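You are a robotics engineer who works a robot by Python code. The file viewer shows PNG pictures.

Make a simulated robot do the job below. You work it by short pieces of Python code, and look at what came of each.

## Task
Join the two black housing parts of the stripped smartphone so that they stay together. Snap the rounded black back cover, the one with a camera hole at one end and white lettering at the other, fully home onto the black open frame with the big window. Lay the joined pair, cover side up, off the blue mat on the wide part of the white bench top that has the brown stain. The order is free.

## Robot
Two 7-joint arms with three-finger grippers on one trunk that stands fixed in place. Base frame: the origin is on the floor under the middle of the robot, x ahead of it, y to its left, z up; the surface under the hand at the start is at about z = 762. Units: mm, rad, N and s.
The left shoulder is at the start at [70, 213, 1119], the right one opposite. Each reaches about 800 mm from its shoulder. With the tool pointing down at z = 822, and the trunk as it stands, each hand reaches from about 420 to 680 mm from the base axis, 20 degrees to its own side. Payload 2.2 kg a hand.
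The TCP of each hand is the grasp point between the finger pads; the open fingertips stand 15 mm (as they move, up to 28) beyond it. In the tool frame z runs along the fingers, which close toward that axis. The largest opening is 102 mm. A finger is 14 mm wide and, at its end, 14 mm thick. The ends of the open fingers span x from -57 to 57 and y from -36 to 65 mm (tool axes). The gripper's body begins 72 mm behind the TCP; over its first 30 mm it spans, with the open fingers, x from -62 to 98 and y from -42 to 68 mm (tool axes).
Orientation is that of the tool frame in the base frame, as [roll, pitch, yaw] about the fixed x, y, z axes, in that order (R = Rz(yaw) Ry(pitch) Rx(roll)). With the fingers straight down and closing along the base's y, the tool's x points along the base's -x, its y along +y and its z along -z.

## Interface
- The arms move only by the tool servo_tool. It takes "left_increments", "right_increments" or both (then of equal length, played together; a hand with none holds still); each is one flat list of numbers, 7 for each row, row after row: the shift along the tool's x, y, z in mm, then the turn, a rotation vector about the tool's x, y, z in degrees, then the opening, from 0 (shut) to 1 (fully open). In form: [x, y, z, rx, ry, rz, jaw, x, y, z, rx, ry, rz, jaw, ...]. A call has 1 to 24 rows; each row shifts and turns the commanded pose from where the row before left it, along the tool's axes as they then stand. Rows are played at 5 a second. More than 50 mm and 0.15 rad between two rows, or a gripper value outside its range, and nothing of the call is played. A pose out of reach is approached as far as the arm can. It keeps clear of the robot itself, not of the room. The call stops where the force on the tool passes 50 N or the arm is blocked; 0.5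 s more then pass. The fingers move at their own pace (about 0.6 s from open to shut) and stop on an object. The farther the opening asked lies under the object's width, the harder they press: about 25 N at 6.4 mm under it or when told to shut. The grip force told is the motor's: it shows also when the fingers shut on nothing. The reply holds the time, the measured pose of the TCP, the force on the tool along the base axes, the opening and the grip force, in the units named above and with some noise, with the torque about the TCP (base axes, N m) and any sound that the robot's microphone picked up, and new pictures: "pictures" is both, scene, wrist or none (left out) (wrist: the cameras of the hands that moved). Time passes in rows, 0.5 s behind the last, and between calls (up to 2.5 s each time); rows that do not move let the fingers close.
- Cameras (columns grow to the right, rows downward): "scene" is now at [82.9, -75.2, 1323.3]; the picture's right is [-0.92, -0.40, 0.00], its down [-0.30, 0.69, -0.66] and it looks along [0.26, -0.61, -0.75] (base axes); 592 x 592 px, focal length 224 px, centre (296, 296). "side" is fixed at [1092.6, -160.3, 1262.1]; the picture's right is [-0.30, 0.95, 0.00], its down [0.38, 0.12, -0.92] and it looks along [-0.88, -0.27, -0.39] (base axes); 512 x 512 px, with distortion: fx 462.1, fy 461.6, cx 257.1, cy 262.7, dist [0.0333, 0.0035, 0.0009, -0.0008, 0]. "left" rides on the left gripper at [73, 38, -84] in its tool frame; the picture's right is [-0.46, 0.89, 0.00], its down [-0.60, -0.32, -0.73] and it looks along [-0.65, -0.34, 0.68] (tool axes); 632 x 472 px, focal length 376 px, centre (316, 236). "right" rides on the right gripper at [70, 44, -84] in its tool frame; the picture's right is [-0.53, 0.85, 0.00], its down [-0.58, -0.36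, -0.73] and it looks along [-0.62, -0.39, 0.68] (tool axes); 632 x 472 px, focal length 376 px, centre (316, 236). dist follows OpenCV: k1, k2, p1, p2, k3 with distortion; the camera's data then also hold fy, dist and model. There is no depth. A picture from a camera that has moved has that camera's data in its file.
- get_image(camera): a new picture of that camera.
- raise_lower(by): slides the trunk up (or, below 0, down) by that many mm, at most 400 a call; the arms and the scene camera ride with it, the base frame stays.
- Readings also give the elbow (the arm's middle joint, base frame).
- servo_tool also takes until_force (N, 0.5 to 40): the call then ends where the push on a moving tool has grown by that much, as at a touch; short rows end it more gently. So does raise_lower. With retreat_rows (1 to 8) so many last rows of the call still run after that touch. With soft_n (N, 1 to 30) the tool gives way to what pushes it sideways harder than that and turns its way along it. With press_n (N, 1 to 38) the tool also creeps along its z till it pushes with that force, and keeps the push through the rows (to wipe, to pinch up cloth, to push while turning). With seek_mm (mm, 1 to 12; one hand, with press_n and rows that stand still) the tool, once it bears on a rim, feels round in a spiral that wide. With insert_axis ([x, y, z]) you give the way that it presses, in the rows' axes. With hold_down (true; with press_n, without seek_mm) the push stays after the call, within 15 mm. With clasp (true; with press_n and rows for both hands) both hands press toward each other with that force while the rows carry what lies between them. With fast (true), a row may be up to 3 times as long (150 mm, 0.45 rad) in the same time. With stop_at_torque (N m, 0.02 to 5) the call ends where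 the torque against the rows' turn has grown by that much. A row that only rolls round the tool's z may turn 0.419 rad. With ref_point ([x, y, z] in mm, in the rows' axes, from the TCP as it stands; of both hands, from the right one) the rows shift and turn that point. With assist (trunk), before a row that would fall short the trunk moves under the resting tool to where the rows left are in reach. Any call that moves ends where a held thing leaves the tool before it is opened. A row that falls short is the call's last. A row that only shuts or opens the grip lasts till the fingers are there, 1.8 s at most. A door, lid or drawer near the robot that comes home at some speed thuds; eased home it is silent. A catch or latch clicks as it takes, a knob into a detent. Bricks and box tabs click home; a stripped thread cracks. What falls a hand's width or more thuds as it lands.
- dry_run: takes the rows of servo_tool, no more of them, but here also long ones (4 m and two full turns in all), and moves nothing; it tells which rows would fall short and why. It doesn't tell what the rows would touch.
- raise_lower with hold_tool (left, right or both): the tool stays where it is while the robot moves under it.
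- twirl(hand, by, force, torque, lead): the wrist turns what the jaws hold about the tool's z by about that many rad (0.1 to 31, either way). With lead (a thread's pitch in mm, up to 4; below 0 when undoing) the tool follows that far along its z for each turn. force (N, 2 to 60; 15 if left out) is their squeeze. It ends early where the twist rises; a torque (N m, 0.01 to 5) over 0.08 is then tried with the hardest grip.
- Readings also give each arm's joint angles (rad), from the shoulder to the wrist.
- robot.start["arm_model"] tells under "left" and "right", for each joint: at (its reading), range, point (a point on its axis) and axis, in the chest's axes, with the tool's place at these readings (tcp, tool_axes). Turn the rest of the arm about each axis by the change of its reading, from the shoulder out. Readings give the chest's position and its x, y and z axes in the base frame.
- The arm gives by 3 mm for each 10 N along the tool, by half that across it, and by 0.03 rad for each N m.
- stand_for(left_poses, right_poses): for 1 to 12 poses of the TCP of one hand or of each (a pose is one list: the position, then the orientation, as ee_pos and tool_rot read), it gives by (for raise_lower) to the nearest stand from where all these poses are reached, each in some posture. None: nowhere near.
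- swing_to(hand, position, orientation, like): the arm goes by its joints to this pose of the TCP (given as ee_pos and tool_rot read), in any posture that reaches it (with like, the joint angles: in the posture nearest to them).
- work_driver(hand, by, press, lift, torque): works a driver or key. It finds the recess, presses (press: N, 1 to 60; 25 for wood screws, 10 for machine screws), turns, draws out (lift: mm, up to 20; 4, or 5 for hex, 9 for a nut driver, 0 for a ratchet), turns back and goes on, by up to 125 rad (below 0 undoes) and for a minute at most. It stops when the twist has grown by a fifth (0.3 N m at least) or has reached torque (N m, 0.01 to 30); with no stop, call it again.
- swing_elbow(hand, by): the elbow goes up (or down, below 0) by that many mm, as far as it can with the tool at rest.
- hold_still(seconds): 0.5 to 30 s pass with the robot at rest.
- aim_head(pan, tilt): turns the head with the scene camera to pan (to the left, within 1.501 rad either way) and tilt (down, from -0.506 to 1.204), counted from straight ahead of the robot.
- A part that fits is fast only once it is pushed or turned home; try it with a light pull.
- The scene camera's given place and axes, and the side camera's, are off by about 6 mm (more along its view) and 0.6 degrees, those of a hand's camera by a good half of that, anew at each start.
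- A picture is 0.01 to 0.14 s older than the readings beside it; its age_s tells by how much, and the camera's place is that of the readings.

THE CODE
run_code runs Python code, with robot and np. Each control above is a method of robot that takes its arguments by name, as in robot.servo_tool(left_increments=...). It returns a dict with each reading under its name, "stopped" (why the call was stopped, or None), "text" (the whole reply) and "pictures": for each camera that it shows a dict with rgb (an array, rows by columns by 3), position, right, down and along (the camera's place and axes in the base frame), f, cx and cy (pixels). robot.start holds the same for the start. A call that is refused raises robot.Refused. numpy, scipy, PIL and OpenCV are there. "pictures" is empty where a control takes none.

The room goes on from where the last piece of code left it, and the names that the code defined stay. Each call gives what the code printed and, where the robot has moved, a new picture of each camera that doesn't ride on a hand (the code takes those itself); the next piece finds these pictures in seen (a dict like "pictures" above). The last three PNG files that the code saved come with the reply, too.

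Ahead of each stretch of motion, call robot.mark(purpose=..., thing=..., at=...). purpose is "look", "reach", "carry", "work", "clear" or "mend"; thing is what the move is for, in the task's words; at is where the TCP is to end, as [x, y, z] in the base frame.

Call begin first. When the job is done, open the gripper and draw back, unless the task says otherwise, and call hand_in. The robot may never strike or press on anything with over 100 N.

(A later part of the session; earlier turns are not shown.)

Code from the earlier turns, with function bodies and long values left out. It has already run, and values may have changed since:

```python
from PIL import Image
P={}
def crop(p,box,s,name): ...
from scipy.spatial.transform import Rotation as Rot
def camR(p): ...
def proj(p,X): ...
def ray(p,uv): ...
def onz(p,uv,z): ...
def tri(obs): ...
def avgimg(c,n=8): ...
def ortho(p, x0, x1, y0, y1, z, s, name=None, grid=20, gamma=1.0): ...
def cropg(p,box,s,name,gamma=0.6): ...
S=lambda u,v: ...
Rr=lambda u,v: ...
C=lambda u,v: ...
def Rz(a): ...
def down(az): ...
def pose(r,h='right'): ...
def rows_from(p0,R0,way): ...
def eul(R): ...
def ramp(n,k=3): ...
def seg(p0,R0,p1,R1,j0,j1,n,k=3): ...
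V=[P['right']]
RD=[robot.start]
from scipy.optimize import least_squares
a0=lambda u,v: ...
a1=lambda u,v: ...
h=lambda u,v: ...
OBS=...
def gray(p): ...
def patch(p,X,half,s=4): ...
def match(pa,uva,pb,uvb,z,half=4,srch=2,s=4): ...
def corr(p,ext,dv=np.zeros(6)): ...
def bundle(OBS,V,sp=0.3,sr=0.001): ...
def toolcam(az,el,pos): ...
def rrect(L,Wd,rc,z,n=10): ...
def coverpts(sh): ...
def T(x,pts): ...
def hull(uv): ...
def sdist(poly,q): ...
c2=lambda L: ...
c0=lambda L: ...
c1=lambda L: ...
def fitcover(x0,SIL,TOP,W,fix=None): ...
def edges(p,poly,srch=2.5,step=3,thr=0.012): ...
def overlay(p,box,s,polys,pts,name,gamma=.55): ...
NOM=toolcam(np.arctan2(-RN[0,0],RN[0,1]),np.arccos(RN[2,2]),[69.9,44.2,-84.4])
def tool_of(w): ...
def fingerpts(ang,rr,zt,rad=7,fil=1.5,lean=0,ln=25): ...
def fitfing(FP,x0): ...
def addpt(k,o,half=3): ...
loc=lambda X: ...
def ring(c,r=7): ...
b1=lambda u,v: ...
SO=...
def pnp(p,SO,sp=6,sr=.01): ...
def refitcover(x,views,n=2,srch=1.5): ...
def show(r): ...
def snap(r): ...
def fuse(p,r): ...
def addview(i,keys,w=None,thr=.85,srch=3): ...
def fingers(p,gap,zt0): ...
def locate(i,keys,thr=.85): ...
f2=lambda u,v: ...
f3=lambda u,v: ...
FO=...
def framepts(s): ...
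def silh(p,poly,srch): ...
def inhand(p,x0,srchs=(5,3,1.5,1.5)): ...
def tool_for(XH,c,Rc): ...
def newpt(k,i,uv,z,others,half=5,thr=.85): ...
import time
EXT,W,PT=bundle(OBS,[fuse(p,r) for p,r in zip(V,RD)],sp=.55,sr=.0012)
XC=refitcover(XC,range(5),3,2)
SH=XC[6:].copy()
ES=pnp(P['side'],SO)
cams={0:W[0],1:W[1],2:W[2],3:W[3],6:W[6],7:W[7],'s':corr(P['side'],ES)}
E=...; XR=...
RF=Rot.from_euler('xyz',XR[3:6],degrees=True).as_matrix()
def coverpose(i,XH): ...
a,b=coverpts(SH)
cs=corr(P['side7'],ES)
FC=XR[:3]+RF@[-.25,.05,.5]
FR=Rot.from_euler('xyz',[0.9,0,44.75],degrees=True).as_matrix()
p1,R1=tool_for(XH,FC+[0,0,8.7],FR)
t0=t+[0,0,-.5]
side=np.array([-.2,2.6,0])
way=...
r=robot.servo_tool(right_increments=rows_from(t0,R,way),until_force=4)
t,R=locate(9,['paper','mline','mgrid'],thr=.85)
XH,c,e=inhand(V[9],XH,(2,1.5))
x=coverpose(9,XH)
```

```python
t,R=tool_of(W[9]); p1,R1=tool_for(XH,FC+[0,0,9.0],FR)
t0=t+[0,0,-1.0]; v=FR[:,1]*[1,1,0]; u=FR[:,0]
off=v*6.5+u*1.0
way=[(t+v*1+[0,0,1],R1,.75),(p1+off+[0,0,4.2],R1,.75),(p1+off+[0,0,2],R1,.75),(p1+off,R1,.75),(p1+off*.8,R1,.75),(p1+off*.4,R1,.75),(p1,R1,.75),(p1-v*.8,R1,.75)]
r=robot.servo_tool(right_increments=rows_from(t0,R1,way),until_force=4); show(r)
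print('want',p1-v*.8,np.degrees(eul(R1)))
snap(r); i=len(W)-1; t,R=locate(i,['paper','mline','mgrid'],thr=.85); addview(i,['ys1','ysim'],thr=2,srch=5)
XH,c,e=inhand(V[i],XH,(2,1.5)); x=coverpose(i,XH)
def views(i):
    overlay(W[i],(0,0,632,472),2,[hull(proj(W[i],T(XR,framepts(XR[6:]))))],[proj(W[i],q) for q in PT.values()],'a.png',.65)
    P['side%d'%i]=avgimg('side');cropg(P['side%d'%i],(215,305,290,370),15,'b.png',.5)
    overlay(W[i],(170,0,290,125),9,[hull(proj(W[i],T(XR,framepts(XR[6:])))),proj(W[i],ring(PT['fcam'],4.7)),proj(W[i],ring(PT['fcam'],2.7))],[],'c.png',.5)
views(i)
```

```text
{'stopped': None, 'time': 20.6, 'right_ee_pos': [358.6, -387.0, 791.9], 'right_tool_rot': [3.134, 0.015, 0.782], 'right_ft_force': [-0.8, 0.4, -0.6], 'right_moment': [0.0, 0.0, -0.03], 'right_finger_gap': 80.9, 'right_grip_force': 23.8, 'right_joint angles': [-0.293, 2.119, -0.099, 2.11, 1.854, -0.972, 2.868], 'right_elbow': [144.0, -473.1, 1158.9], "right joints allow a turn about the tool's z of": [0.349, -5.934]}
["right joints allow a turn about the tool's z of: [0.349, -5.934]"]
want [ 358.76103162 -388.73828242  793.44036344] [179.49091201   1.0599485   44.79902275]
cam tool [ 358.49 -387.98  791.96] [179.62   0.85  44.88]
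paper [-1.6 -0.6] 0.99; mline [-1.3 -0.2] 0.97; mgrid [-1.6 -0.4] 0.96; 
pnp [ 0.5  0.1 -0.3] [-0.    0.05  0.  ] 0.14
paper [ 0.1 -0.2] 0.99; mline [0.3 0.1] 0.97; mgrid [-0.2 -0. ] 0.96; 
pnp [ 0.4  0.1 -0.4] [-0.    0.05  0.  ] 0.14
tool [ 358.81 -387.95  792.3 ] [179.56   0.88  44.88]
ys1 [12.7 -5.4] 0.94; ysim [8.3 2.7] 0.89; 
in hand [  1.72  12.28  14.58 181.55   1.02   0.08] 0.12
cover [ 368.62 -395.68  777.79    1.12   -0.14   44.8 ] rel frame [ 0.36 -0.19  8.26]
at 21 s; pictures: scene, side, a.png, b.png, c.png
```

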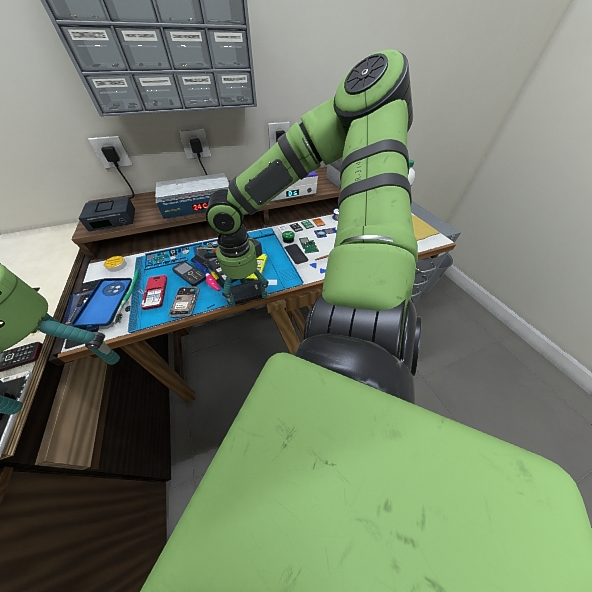

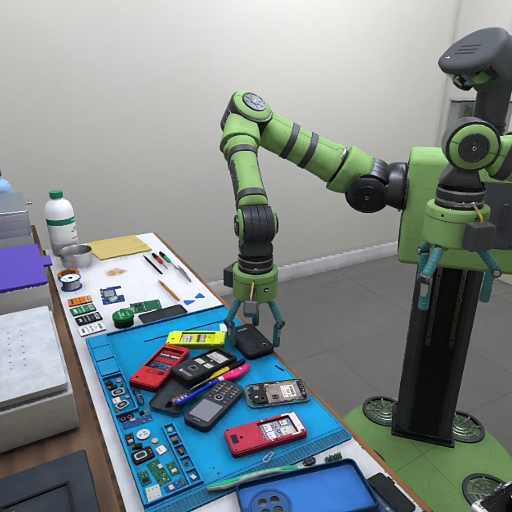

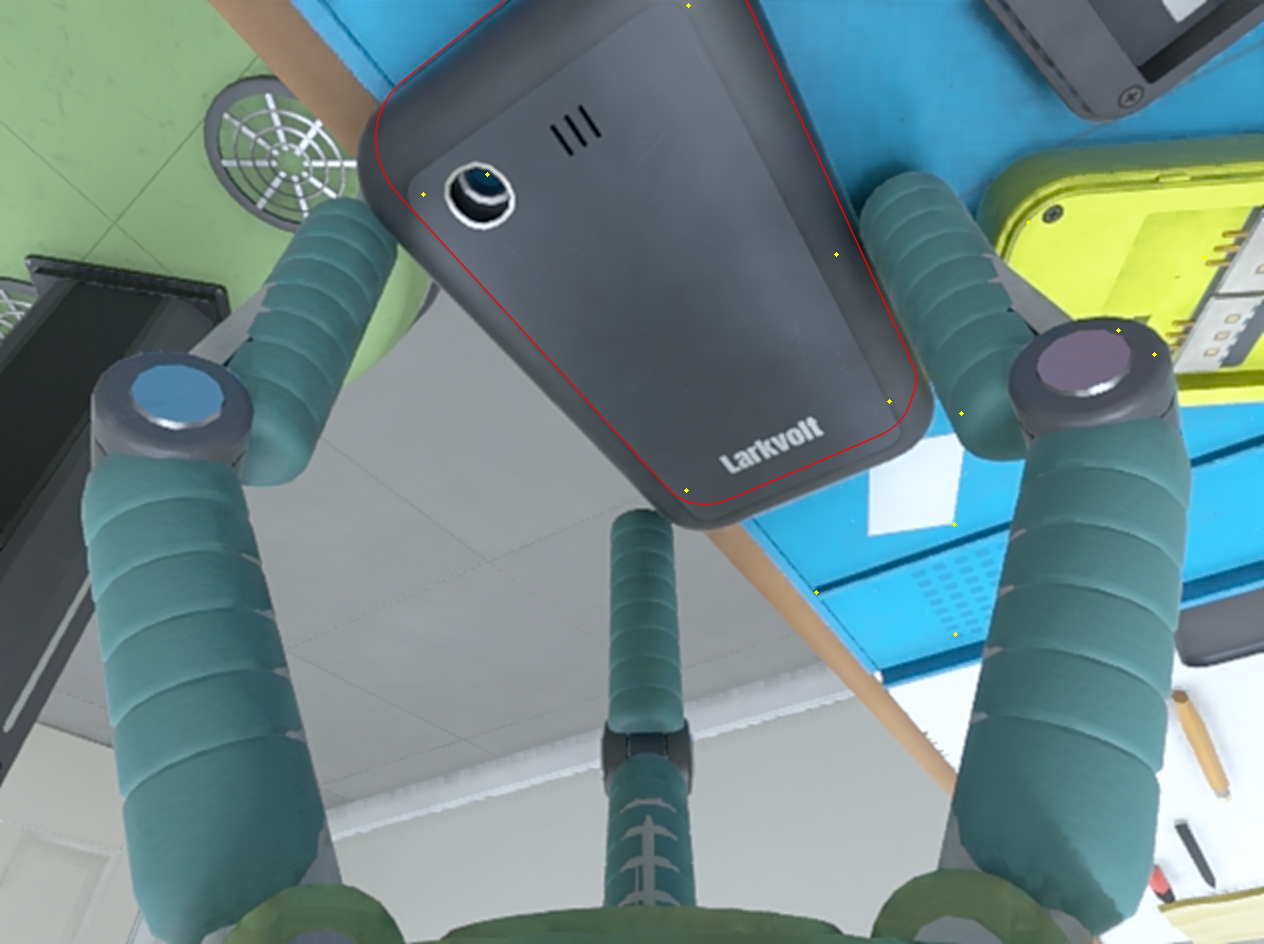

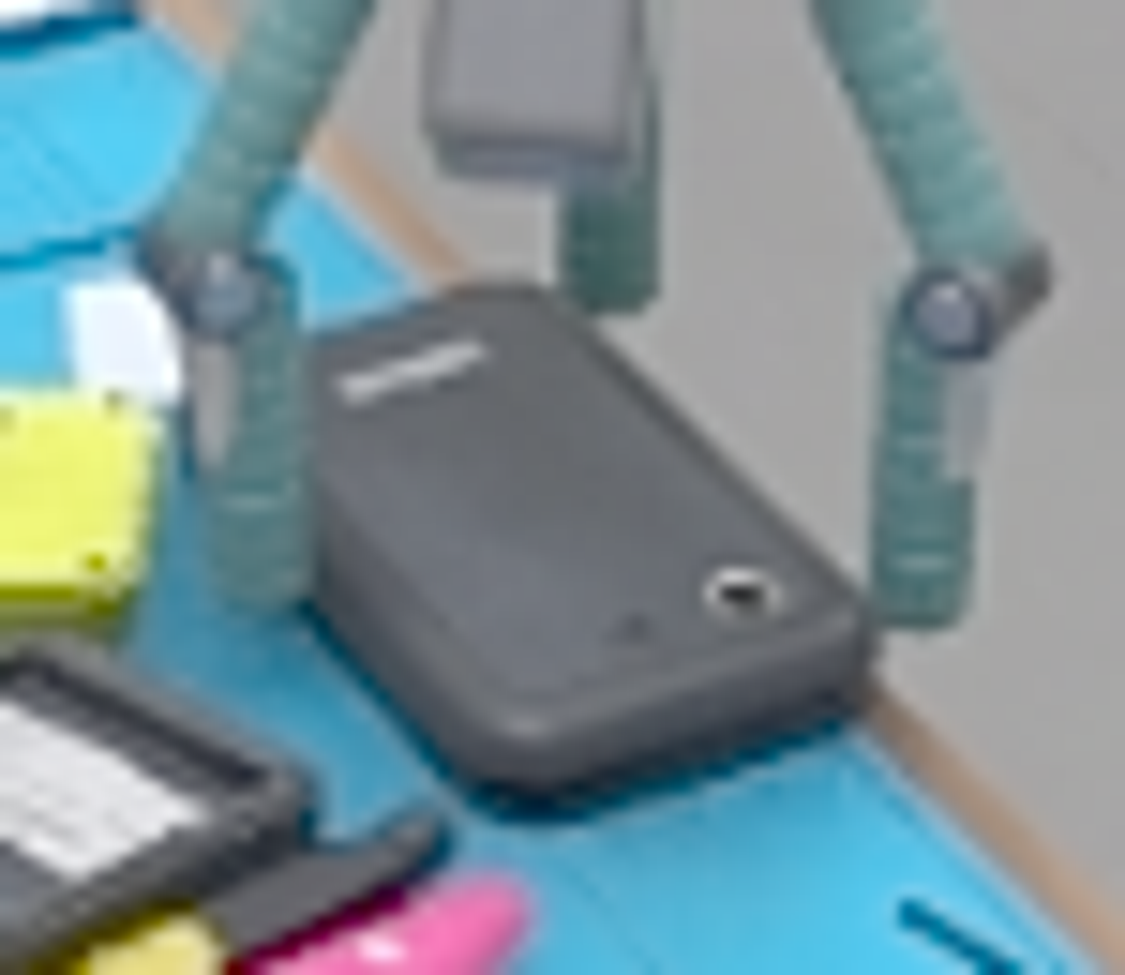

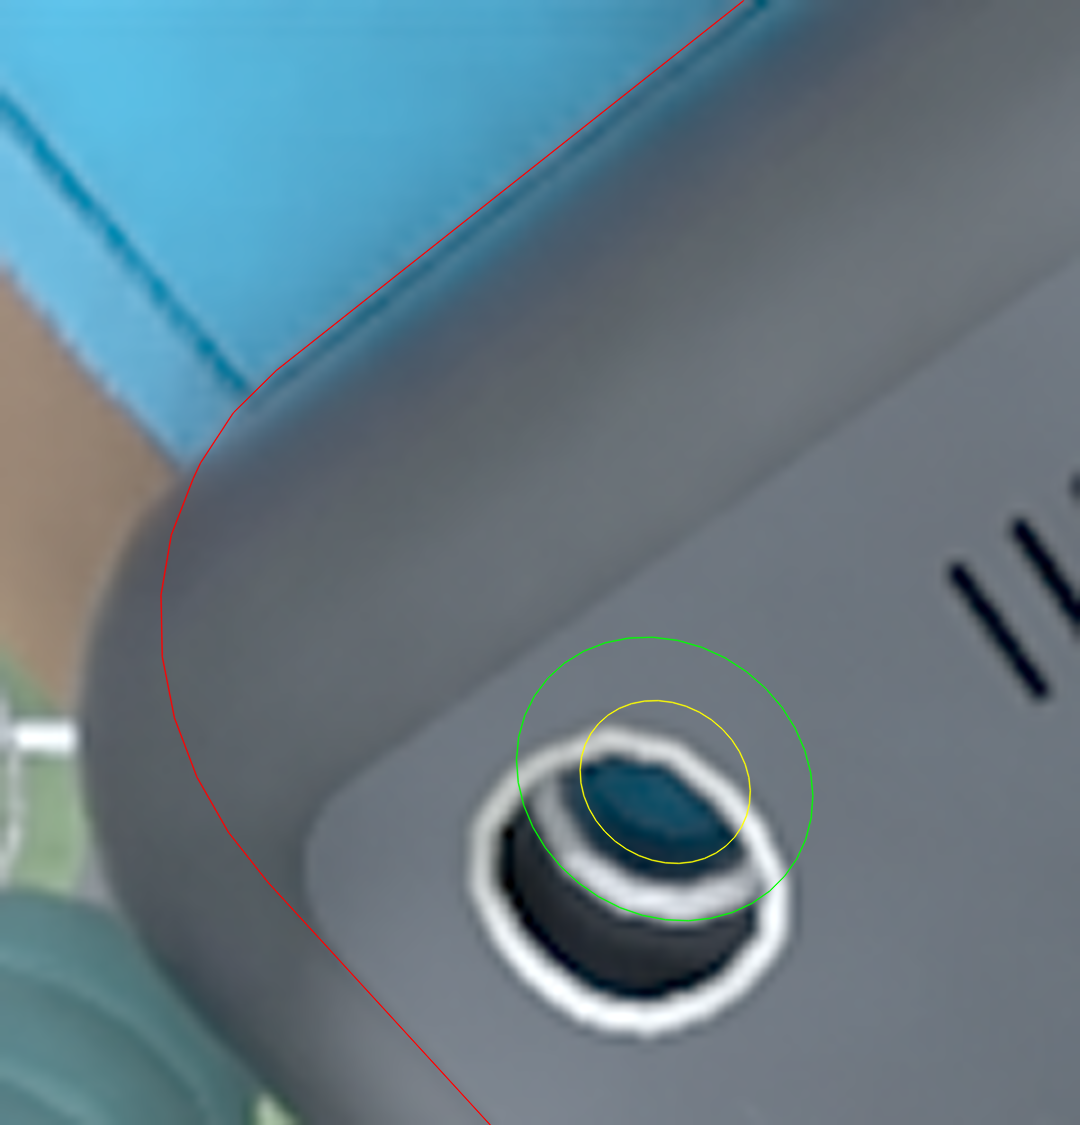

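```python
t,R=tool_of(W[10])
robot.mark(purpose='work',thing='rounded black back cover',at=(t+[0,0,-6.5]).round(1).tolist())
q=t-u*.4+v*.2
way=[(q+[0,0,-d],R,.75) for d in (0.6,1.8,3,4.2,5.4,6.6,7.8,9)]
r=robot.servo_tool(right_increments=rows_from(t,R,way),until_force=8); show(r)
def state(r):
    global XH
    snap(r); i=len(W)-1; t,R=locate(i,['paper','mline','mgrid'],thr=.85)
    XH,c,e=inhand(V[i],XH,(4,2,1.5)); x=coverpose(i,XH); views(i); return x
x=state(r)
```

```text
{'stopped': None, 'time': 22.6, 'right_ee_pos': [357.8, -387.6, 786.5], 'right_tool_rot': [3.132, 0.015, 0.784], 'right_ft_force': [-1.4, -1.8, 7.3], 'right_moment': [-0.04, 0.11, -0.03], 'right_finger_gap': 80.9, 'right_grip_force': 23.6, 'right_joint angles': [-0.314, 2.115, -0.099, 2.11, 1.834, -0.958, 2.878], 'right_elbow': [143.7, -472.7, 1157.0], "right joints allow a turn about the tool's z of": [0.349, -5.934]}
["right joints allow a turn about the tool's z of: [0.349, -5.934]", 'heard: snap']
cam tool [ 357.81 -387.66  787.11] [179.39   0.87  44.88]
paper [-0.9  0.3] 0.99; mline [-0.7  0.8] 0.96; mgrid [-1.4  0.5] 0.96; 
pnp [ 0.2 -0.2 -0.1] [ 0.02  0.06 -0.01] 0.26
paper [ 0.1 -0.3] 0.99; mline [0.1 0.3] 0.96; mgrid [-0.4  0.1] 0.95; 
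pnp [ 0.2 -0.2 -0.1] [ 0.02  0.05 -0.01] 0.24
tool [ 358.1  -387.93  786.67] [179.38   0.86  44.95]
in hand [  1.73  12.29  14.56 181.5    1.05   0.09] 0.1
cover [ 367.97 -395.67  772.22    0.89   -0.18   44.87] rel frame [-0.09  0.27  2.7 ]
at 23 s; pictures: scene, side, a.png, b.png, c.png
```

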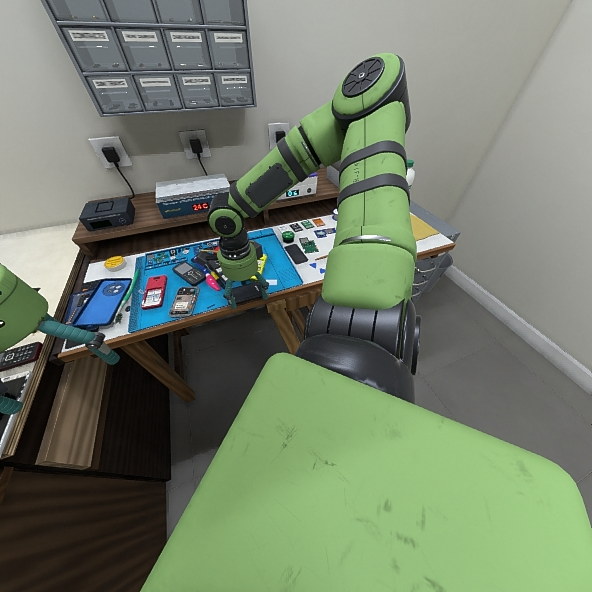

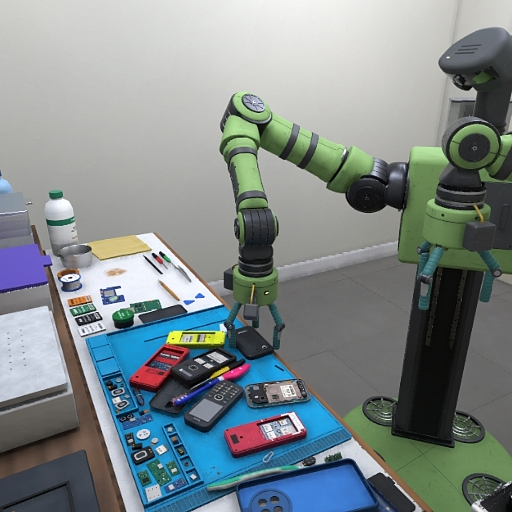

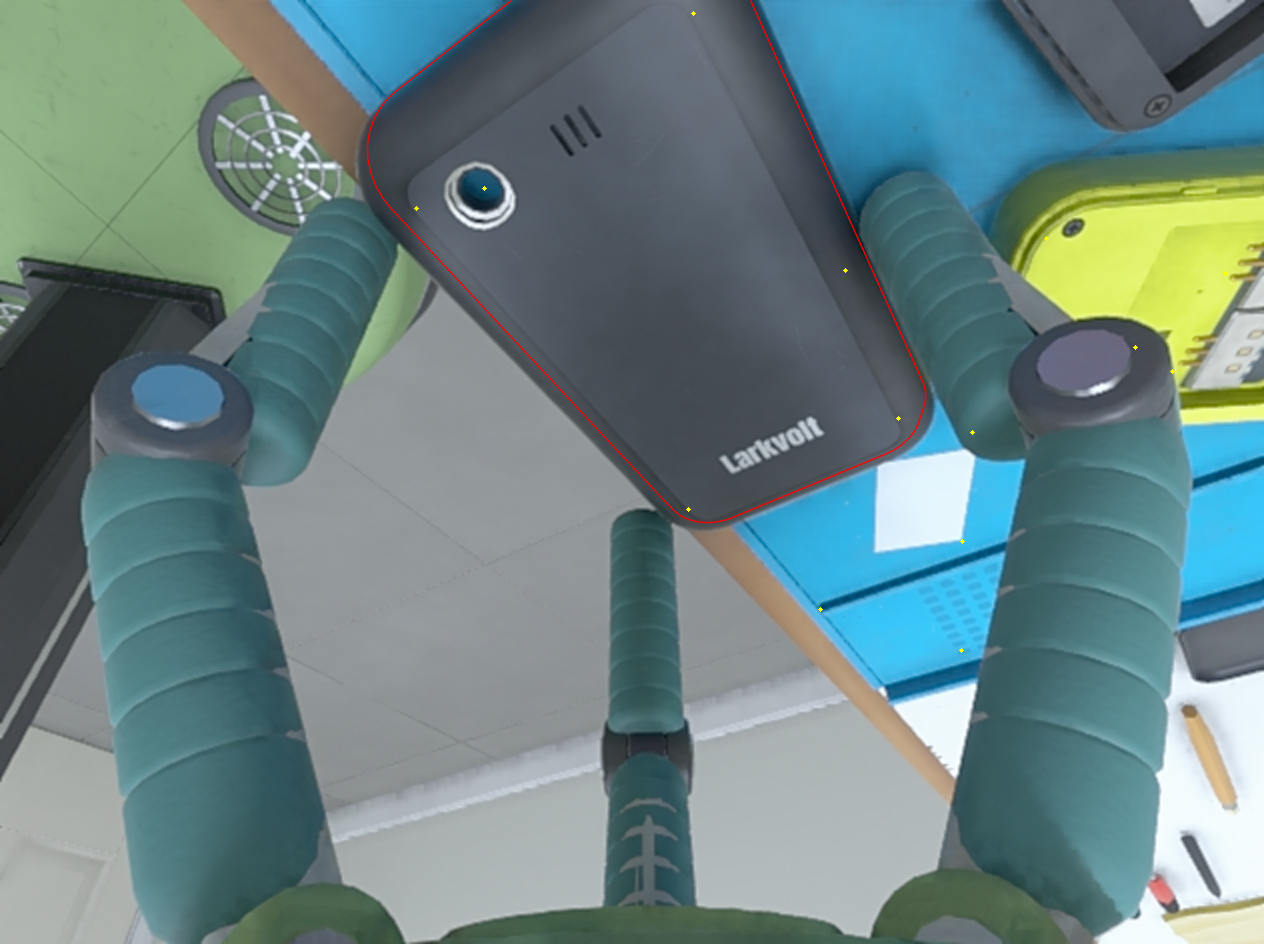

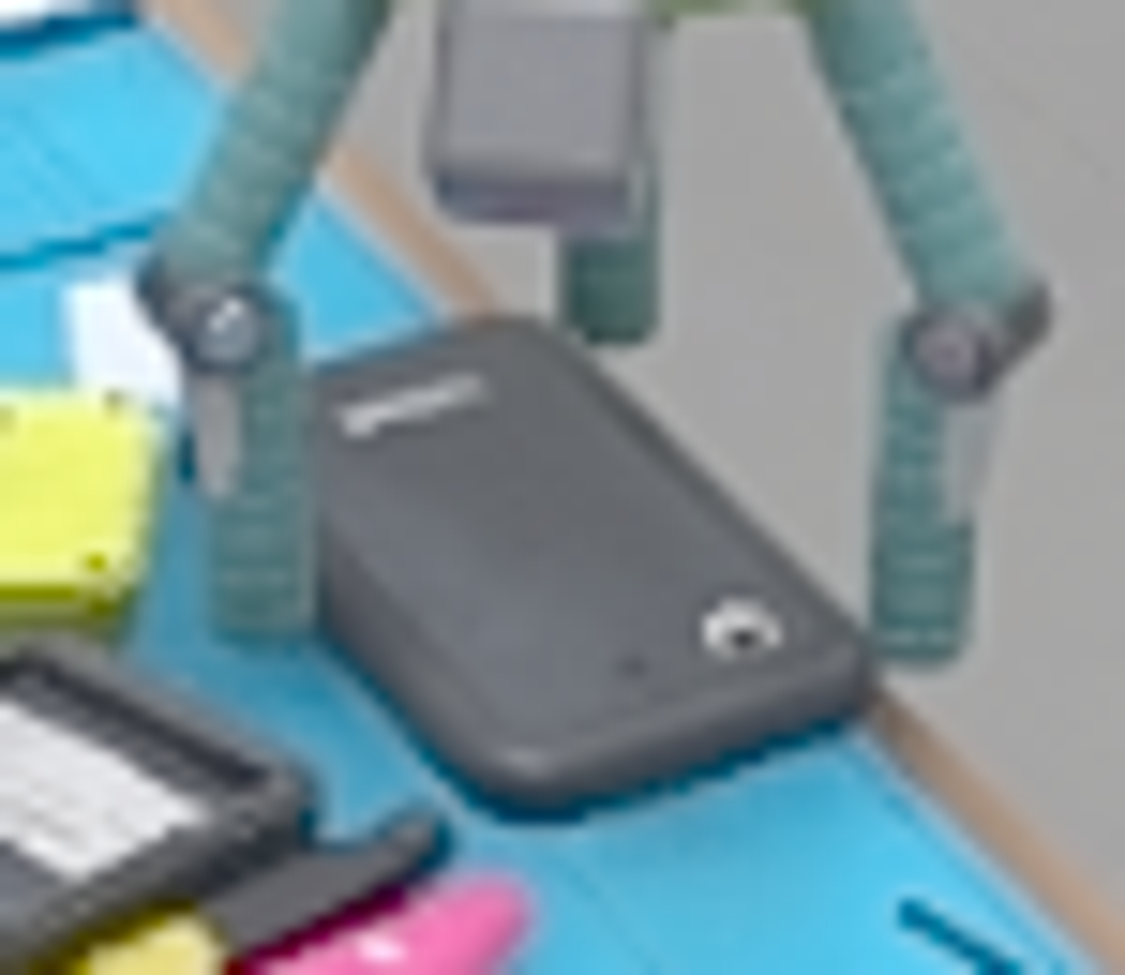

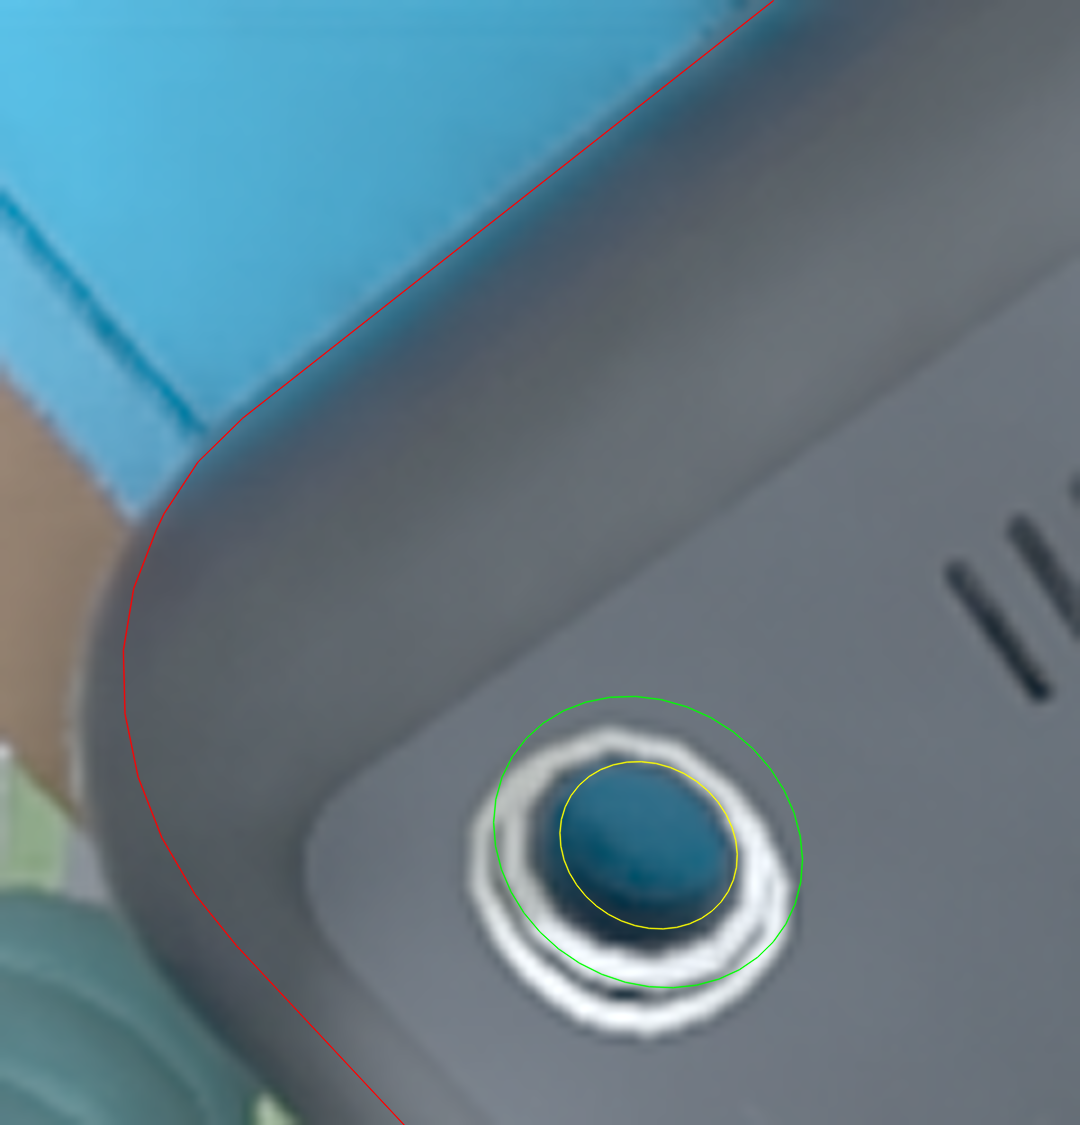

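```python
r=robot.servo_tool(right_increments=[0,0,1.0,0.25,-0.08,0,.75]*2+[0,0,1.0,0.04,0,0,.75]*3,until_force=20); show(r)
x=state(r)
```

```text
{'stopped': None, 'time': 24.0, 'right_ee_pos': [357.9, -387.6, 786.5], 'right_tool_rot': [3.134, 0.019, 0.784], 'right_ft_force': [-3.6, -3.6, 18.6], 'right_moment': [0.04, -0.09, -0.02], 'right_finger_gap': 80.9, 'right_grip_force': 23.4, 'right_joint angles': [-0.326, 2.114, -0.091, 2.101, 1.84, -0.962, 2.873], 'right_elbow': [144.6, -475.1, 1153.7], "right joints allow a turn about the tool's z of": [0.524, -5.934]}
["right joints allow a turn about the tool's z of: [0.524, -5.934]"]
cam tool [ 357.99 -388.27  786.6 ] [179.62   1.05  44.87]
paper [-0.2  0.3] 0.98; mline [-0.1  0.6] 0.96; mgrid [-0.8  0.6] 0.95; 
pnp [-0.  -0.2  0. ] [ 0.02  0.04 -0.02] 0.25
paper [ 0.  -0.2] 0.98; mline [-0.   0.3] 0.96; mgrid [-0.5  0.2] 0.95; 
pnp [ 0.1 -0.2  0.1] [ 0.02  0.04 -0.02] 0.23
tool [ 358.06 -388.09  786.33] [179.57   1.06  44.94]
in hand [  1.72  12.3   14.52 181.52   1.11   0.07] 0.1
cover [ 367.85 -395.84  771.87    1.09   -0.05   44.87] rel frame [-0.3   0.23  2.35]
at 24 s; pictures: scene, side, a.png, b.png, c.png
```

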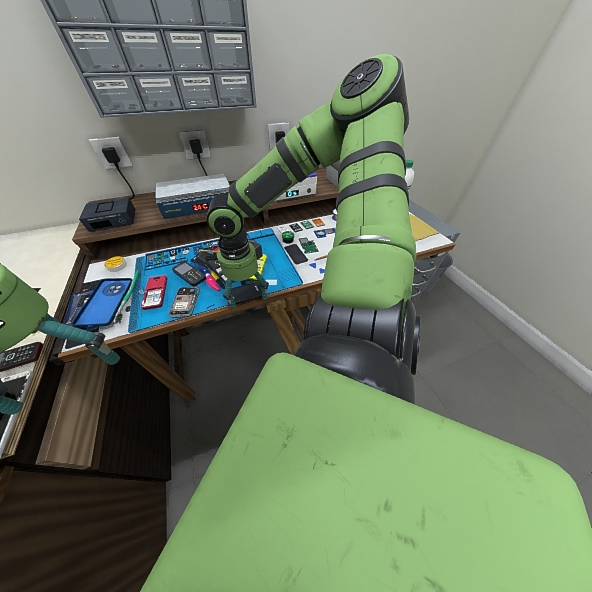

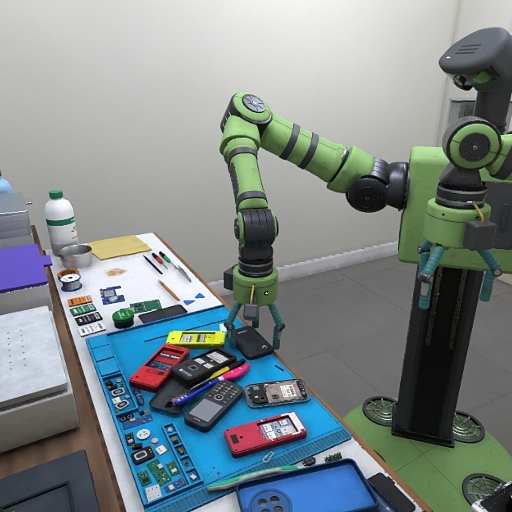

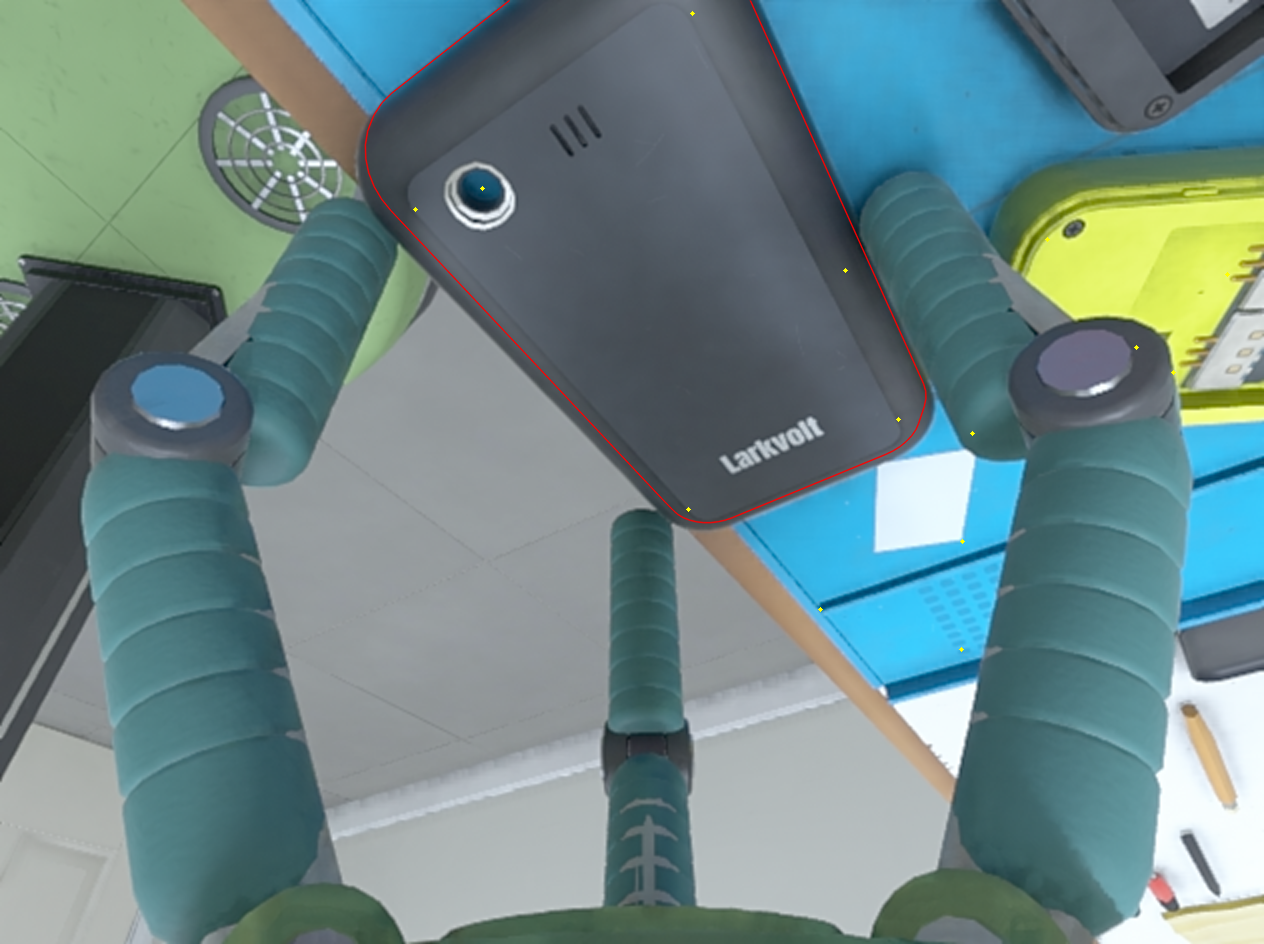

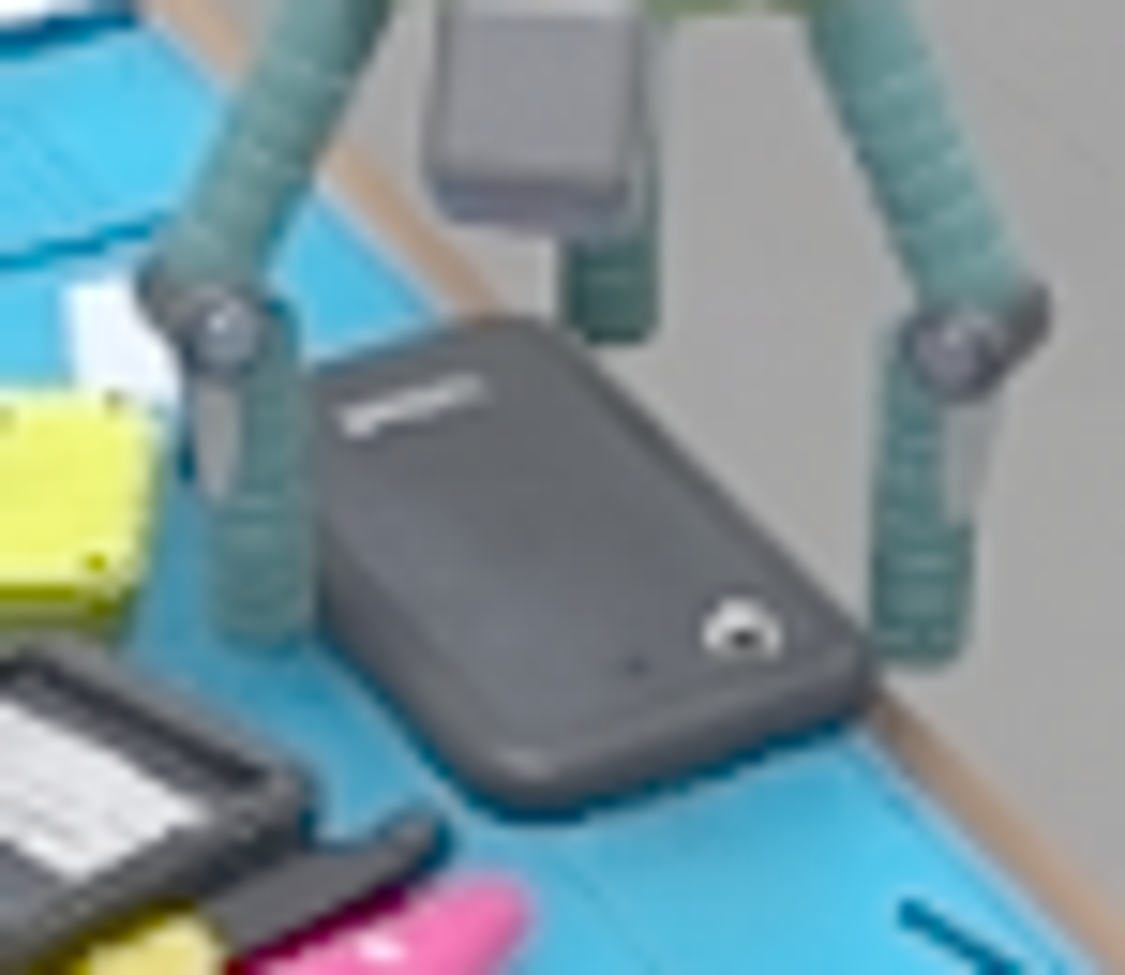

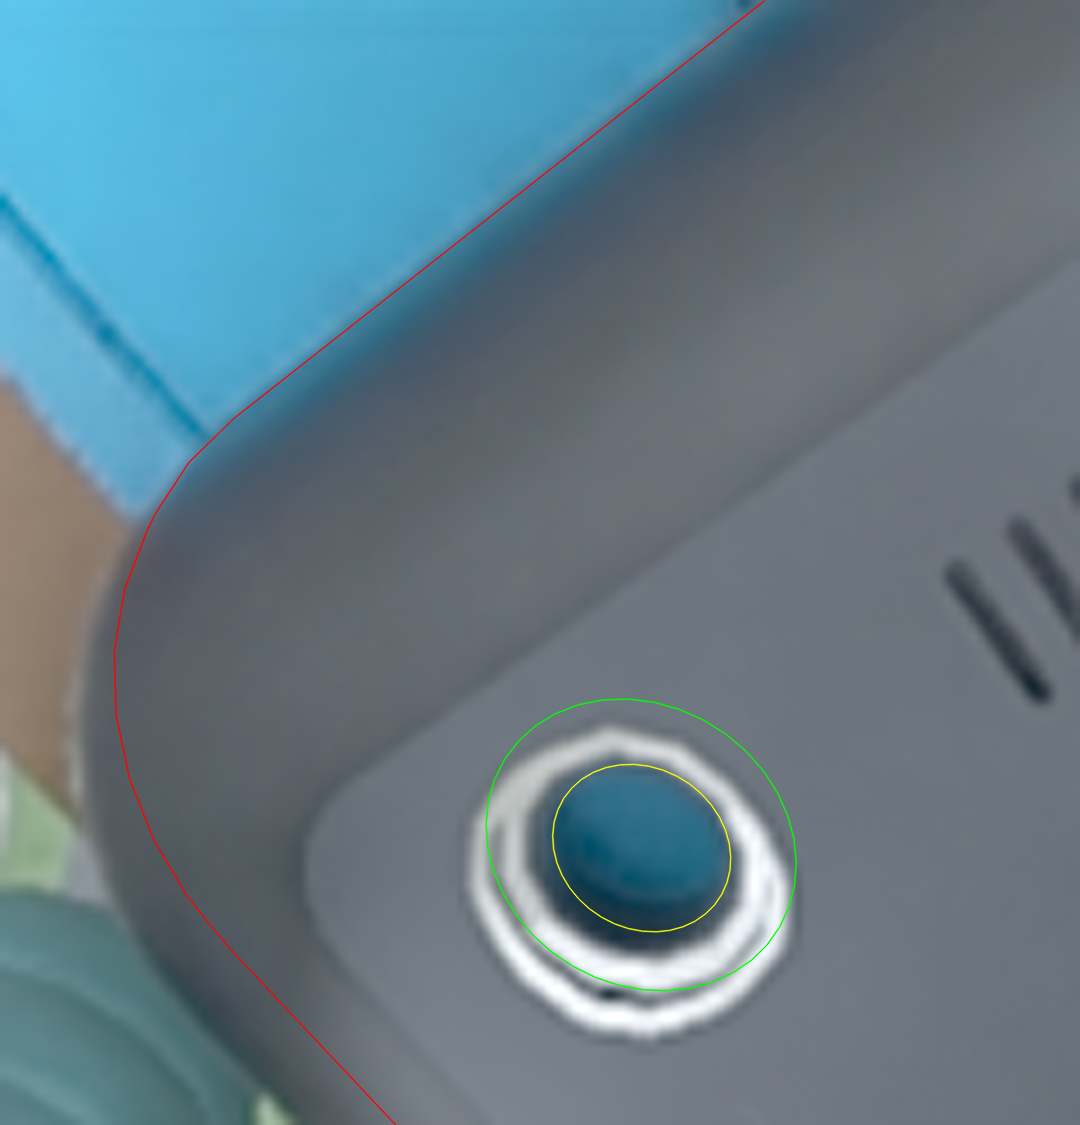

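```python
t,R=tool_of(W[-1])
robot.mark(purpose='carry',thing='joined pair',at=[160,-768,784])
way=[(t+v*s+[0,0,d],R,.75) for s,d in ((0,4),(0,8),(.7,12),(1,18),(1,26),(1,36))]
r=robot.servo_tool(right_increments=rows_from(t,R,way)); show(r)
x=state(r)
P['sc13']=avgimg('scene')
o1=ortho(corr(P['side13'],ES),30,330,-900,-600,760,2.5,grid=50,gamma=1.2); o2=ortho(W[-1],30,330,-900,-600,760,2.5,grid=50,gamma=1.2)
Image.fromarray(np.hstack([o1,o2])).save('a.png')
```

```text
{'stopped': None, 'time': 25.6, 'right_ee_pos': [355.5, -387.4, 814.7], 'right_tool_rot': [-3.139, 0.021, 0.785], 'right_ft_force': [0.2, 0.5, 0.0], 'right_moment': [-0.04, -0.01, -0.02], 'right_finger_gap': 81.0, 'right_grip_force': 24.5, 'right_joint angles': [-0.216, 2.129, -0.106, 2.11, 1.911, -1.038, 2.833], 'right_elbow': [130.0, -470.4, 1166.6], "right joints allow a turn about the tool's z of": [0.524, -5.934]}
["right joints allow a turn about the tool's z of: [0.524, -5.934]"]
cam tool [ 356.82 -388.63  815.47] [-179.85    1.18   44.93]
paper [-0.2  0.8] 0.98; mline [-0.3  1. ] 0.98; mgrid [-0.5  0.8] 0.94; 
pnp [ 0.1 -0.4  0.1] [ 0.03  0.02 -0.01] 0.12
paper [ 0.2 -0.1] 0.98; mline [-0.   0.2] 0.98; mgrid [-0.1  0. ] 0.95; 
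pnp [ 0.1 -0.4  0.2] [ 0.02  0.02 -0.01] 0.14
tool [ 356.37 -388.14  814.65] [-179.87    1.18   44.98]
in hand [  1.72  12.3   14.49 181.49   1.12   0.04] 0.11
cover [ 366.05 -395.82  800.1     1.62    0.06   44.93] rel frame [-1.56  1.52 30.57]
at 26 s; pictures: scene, side, b.png, c.png, a.png
```

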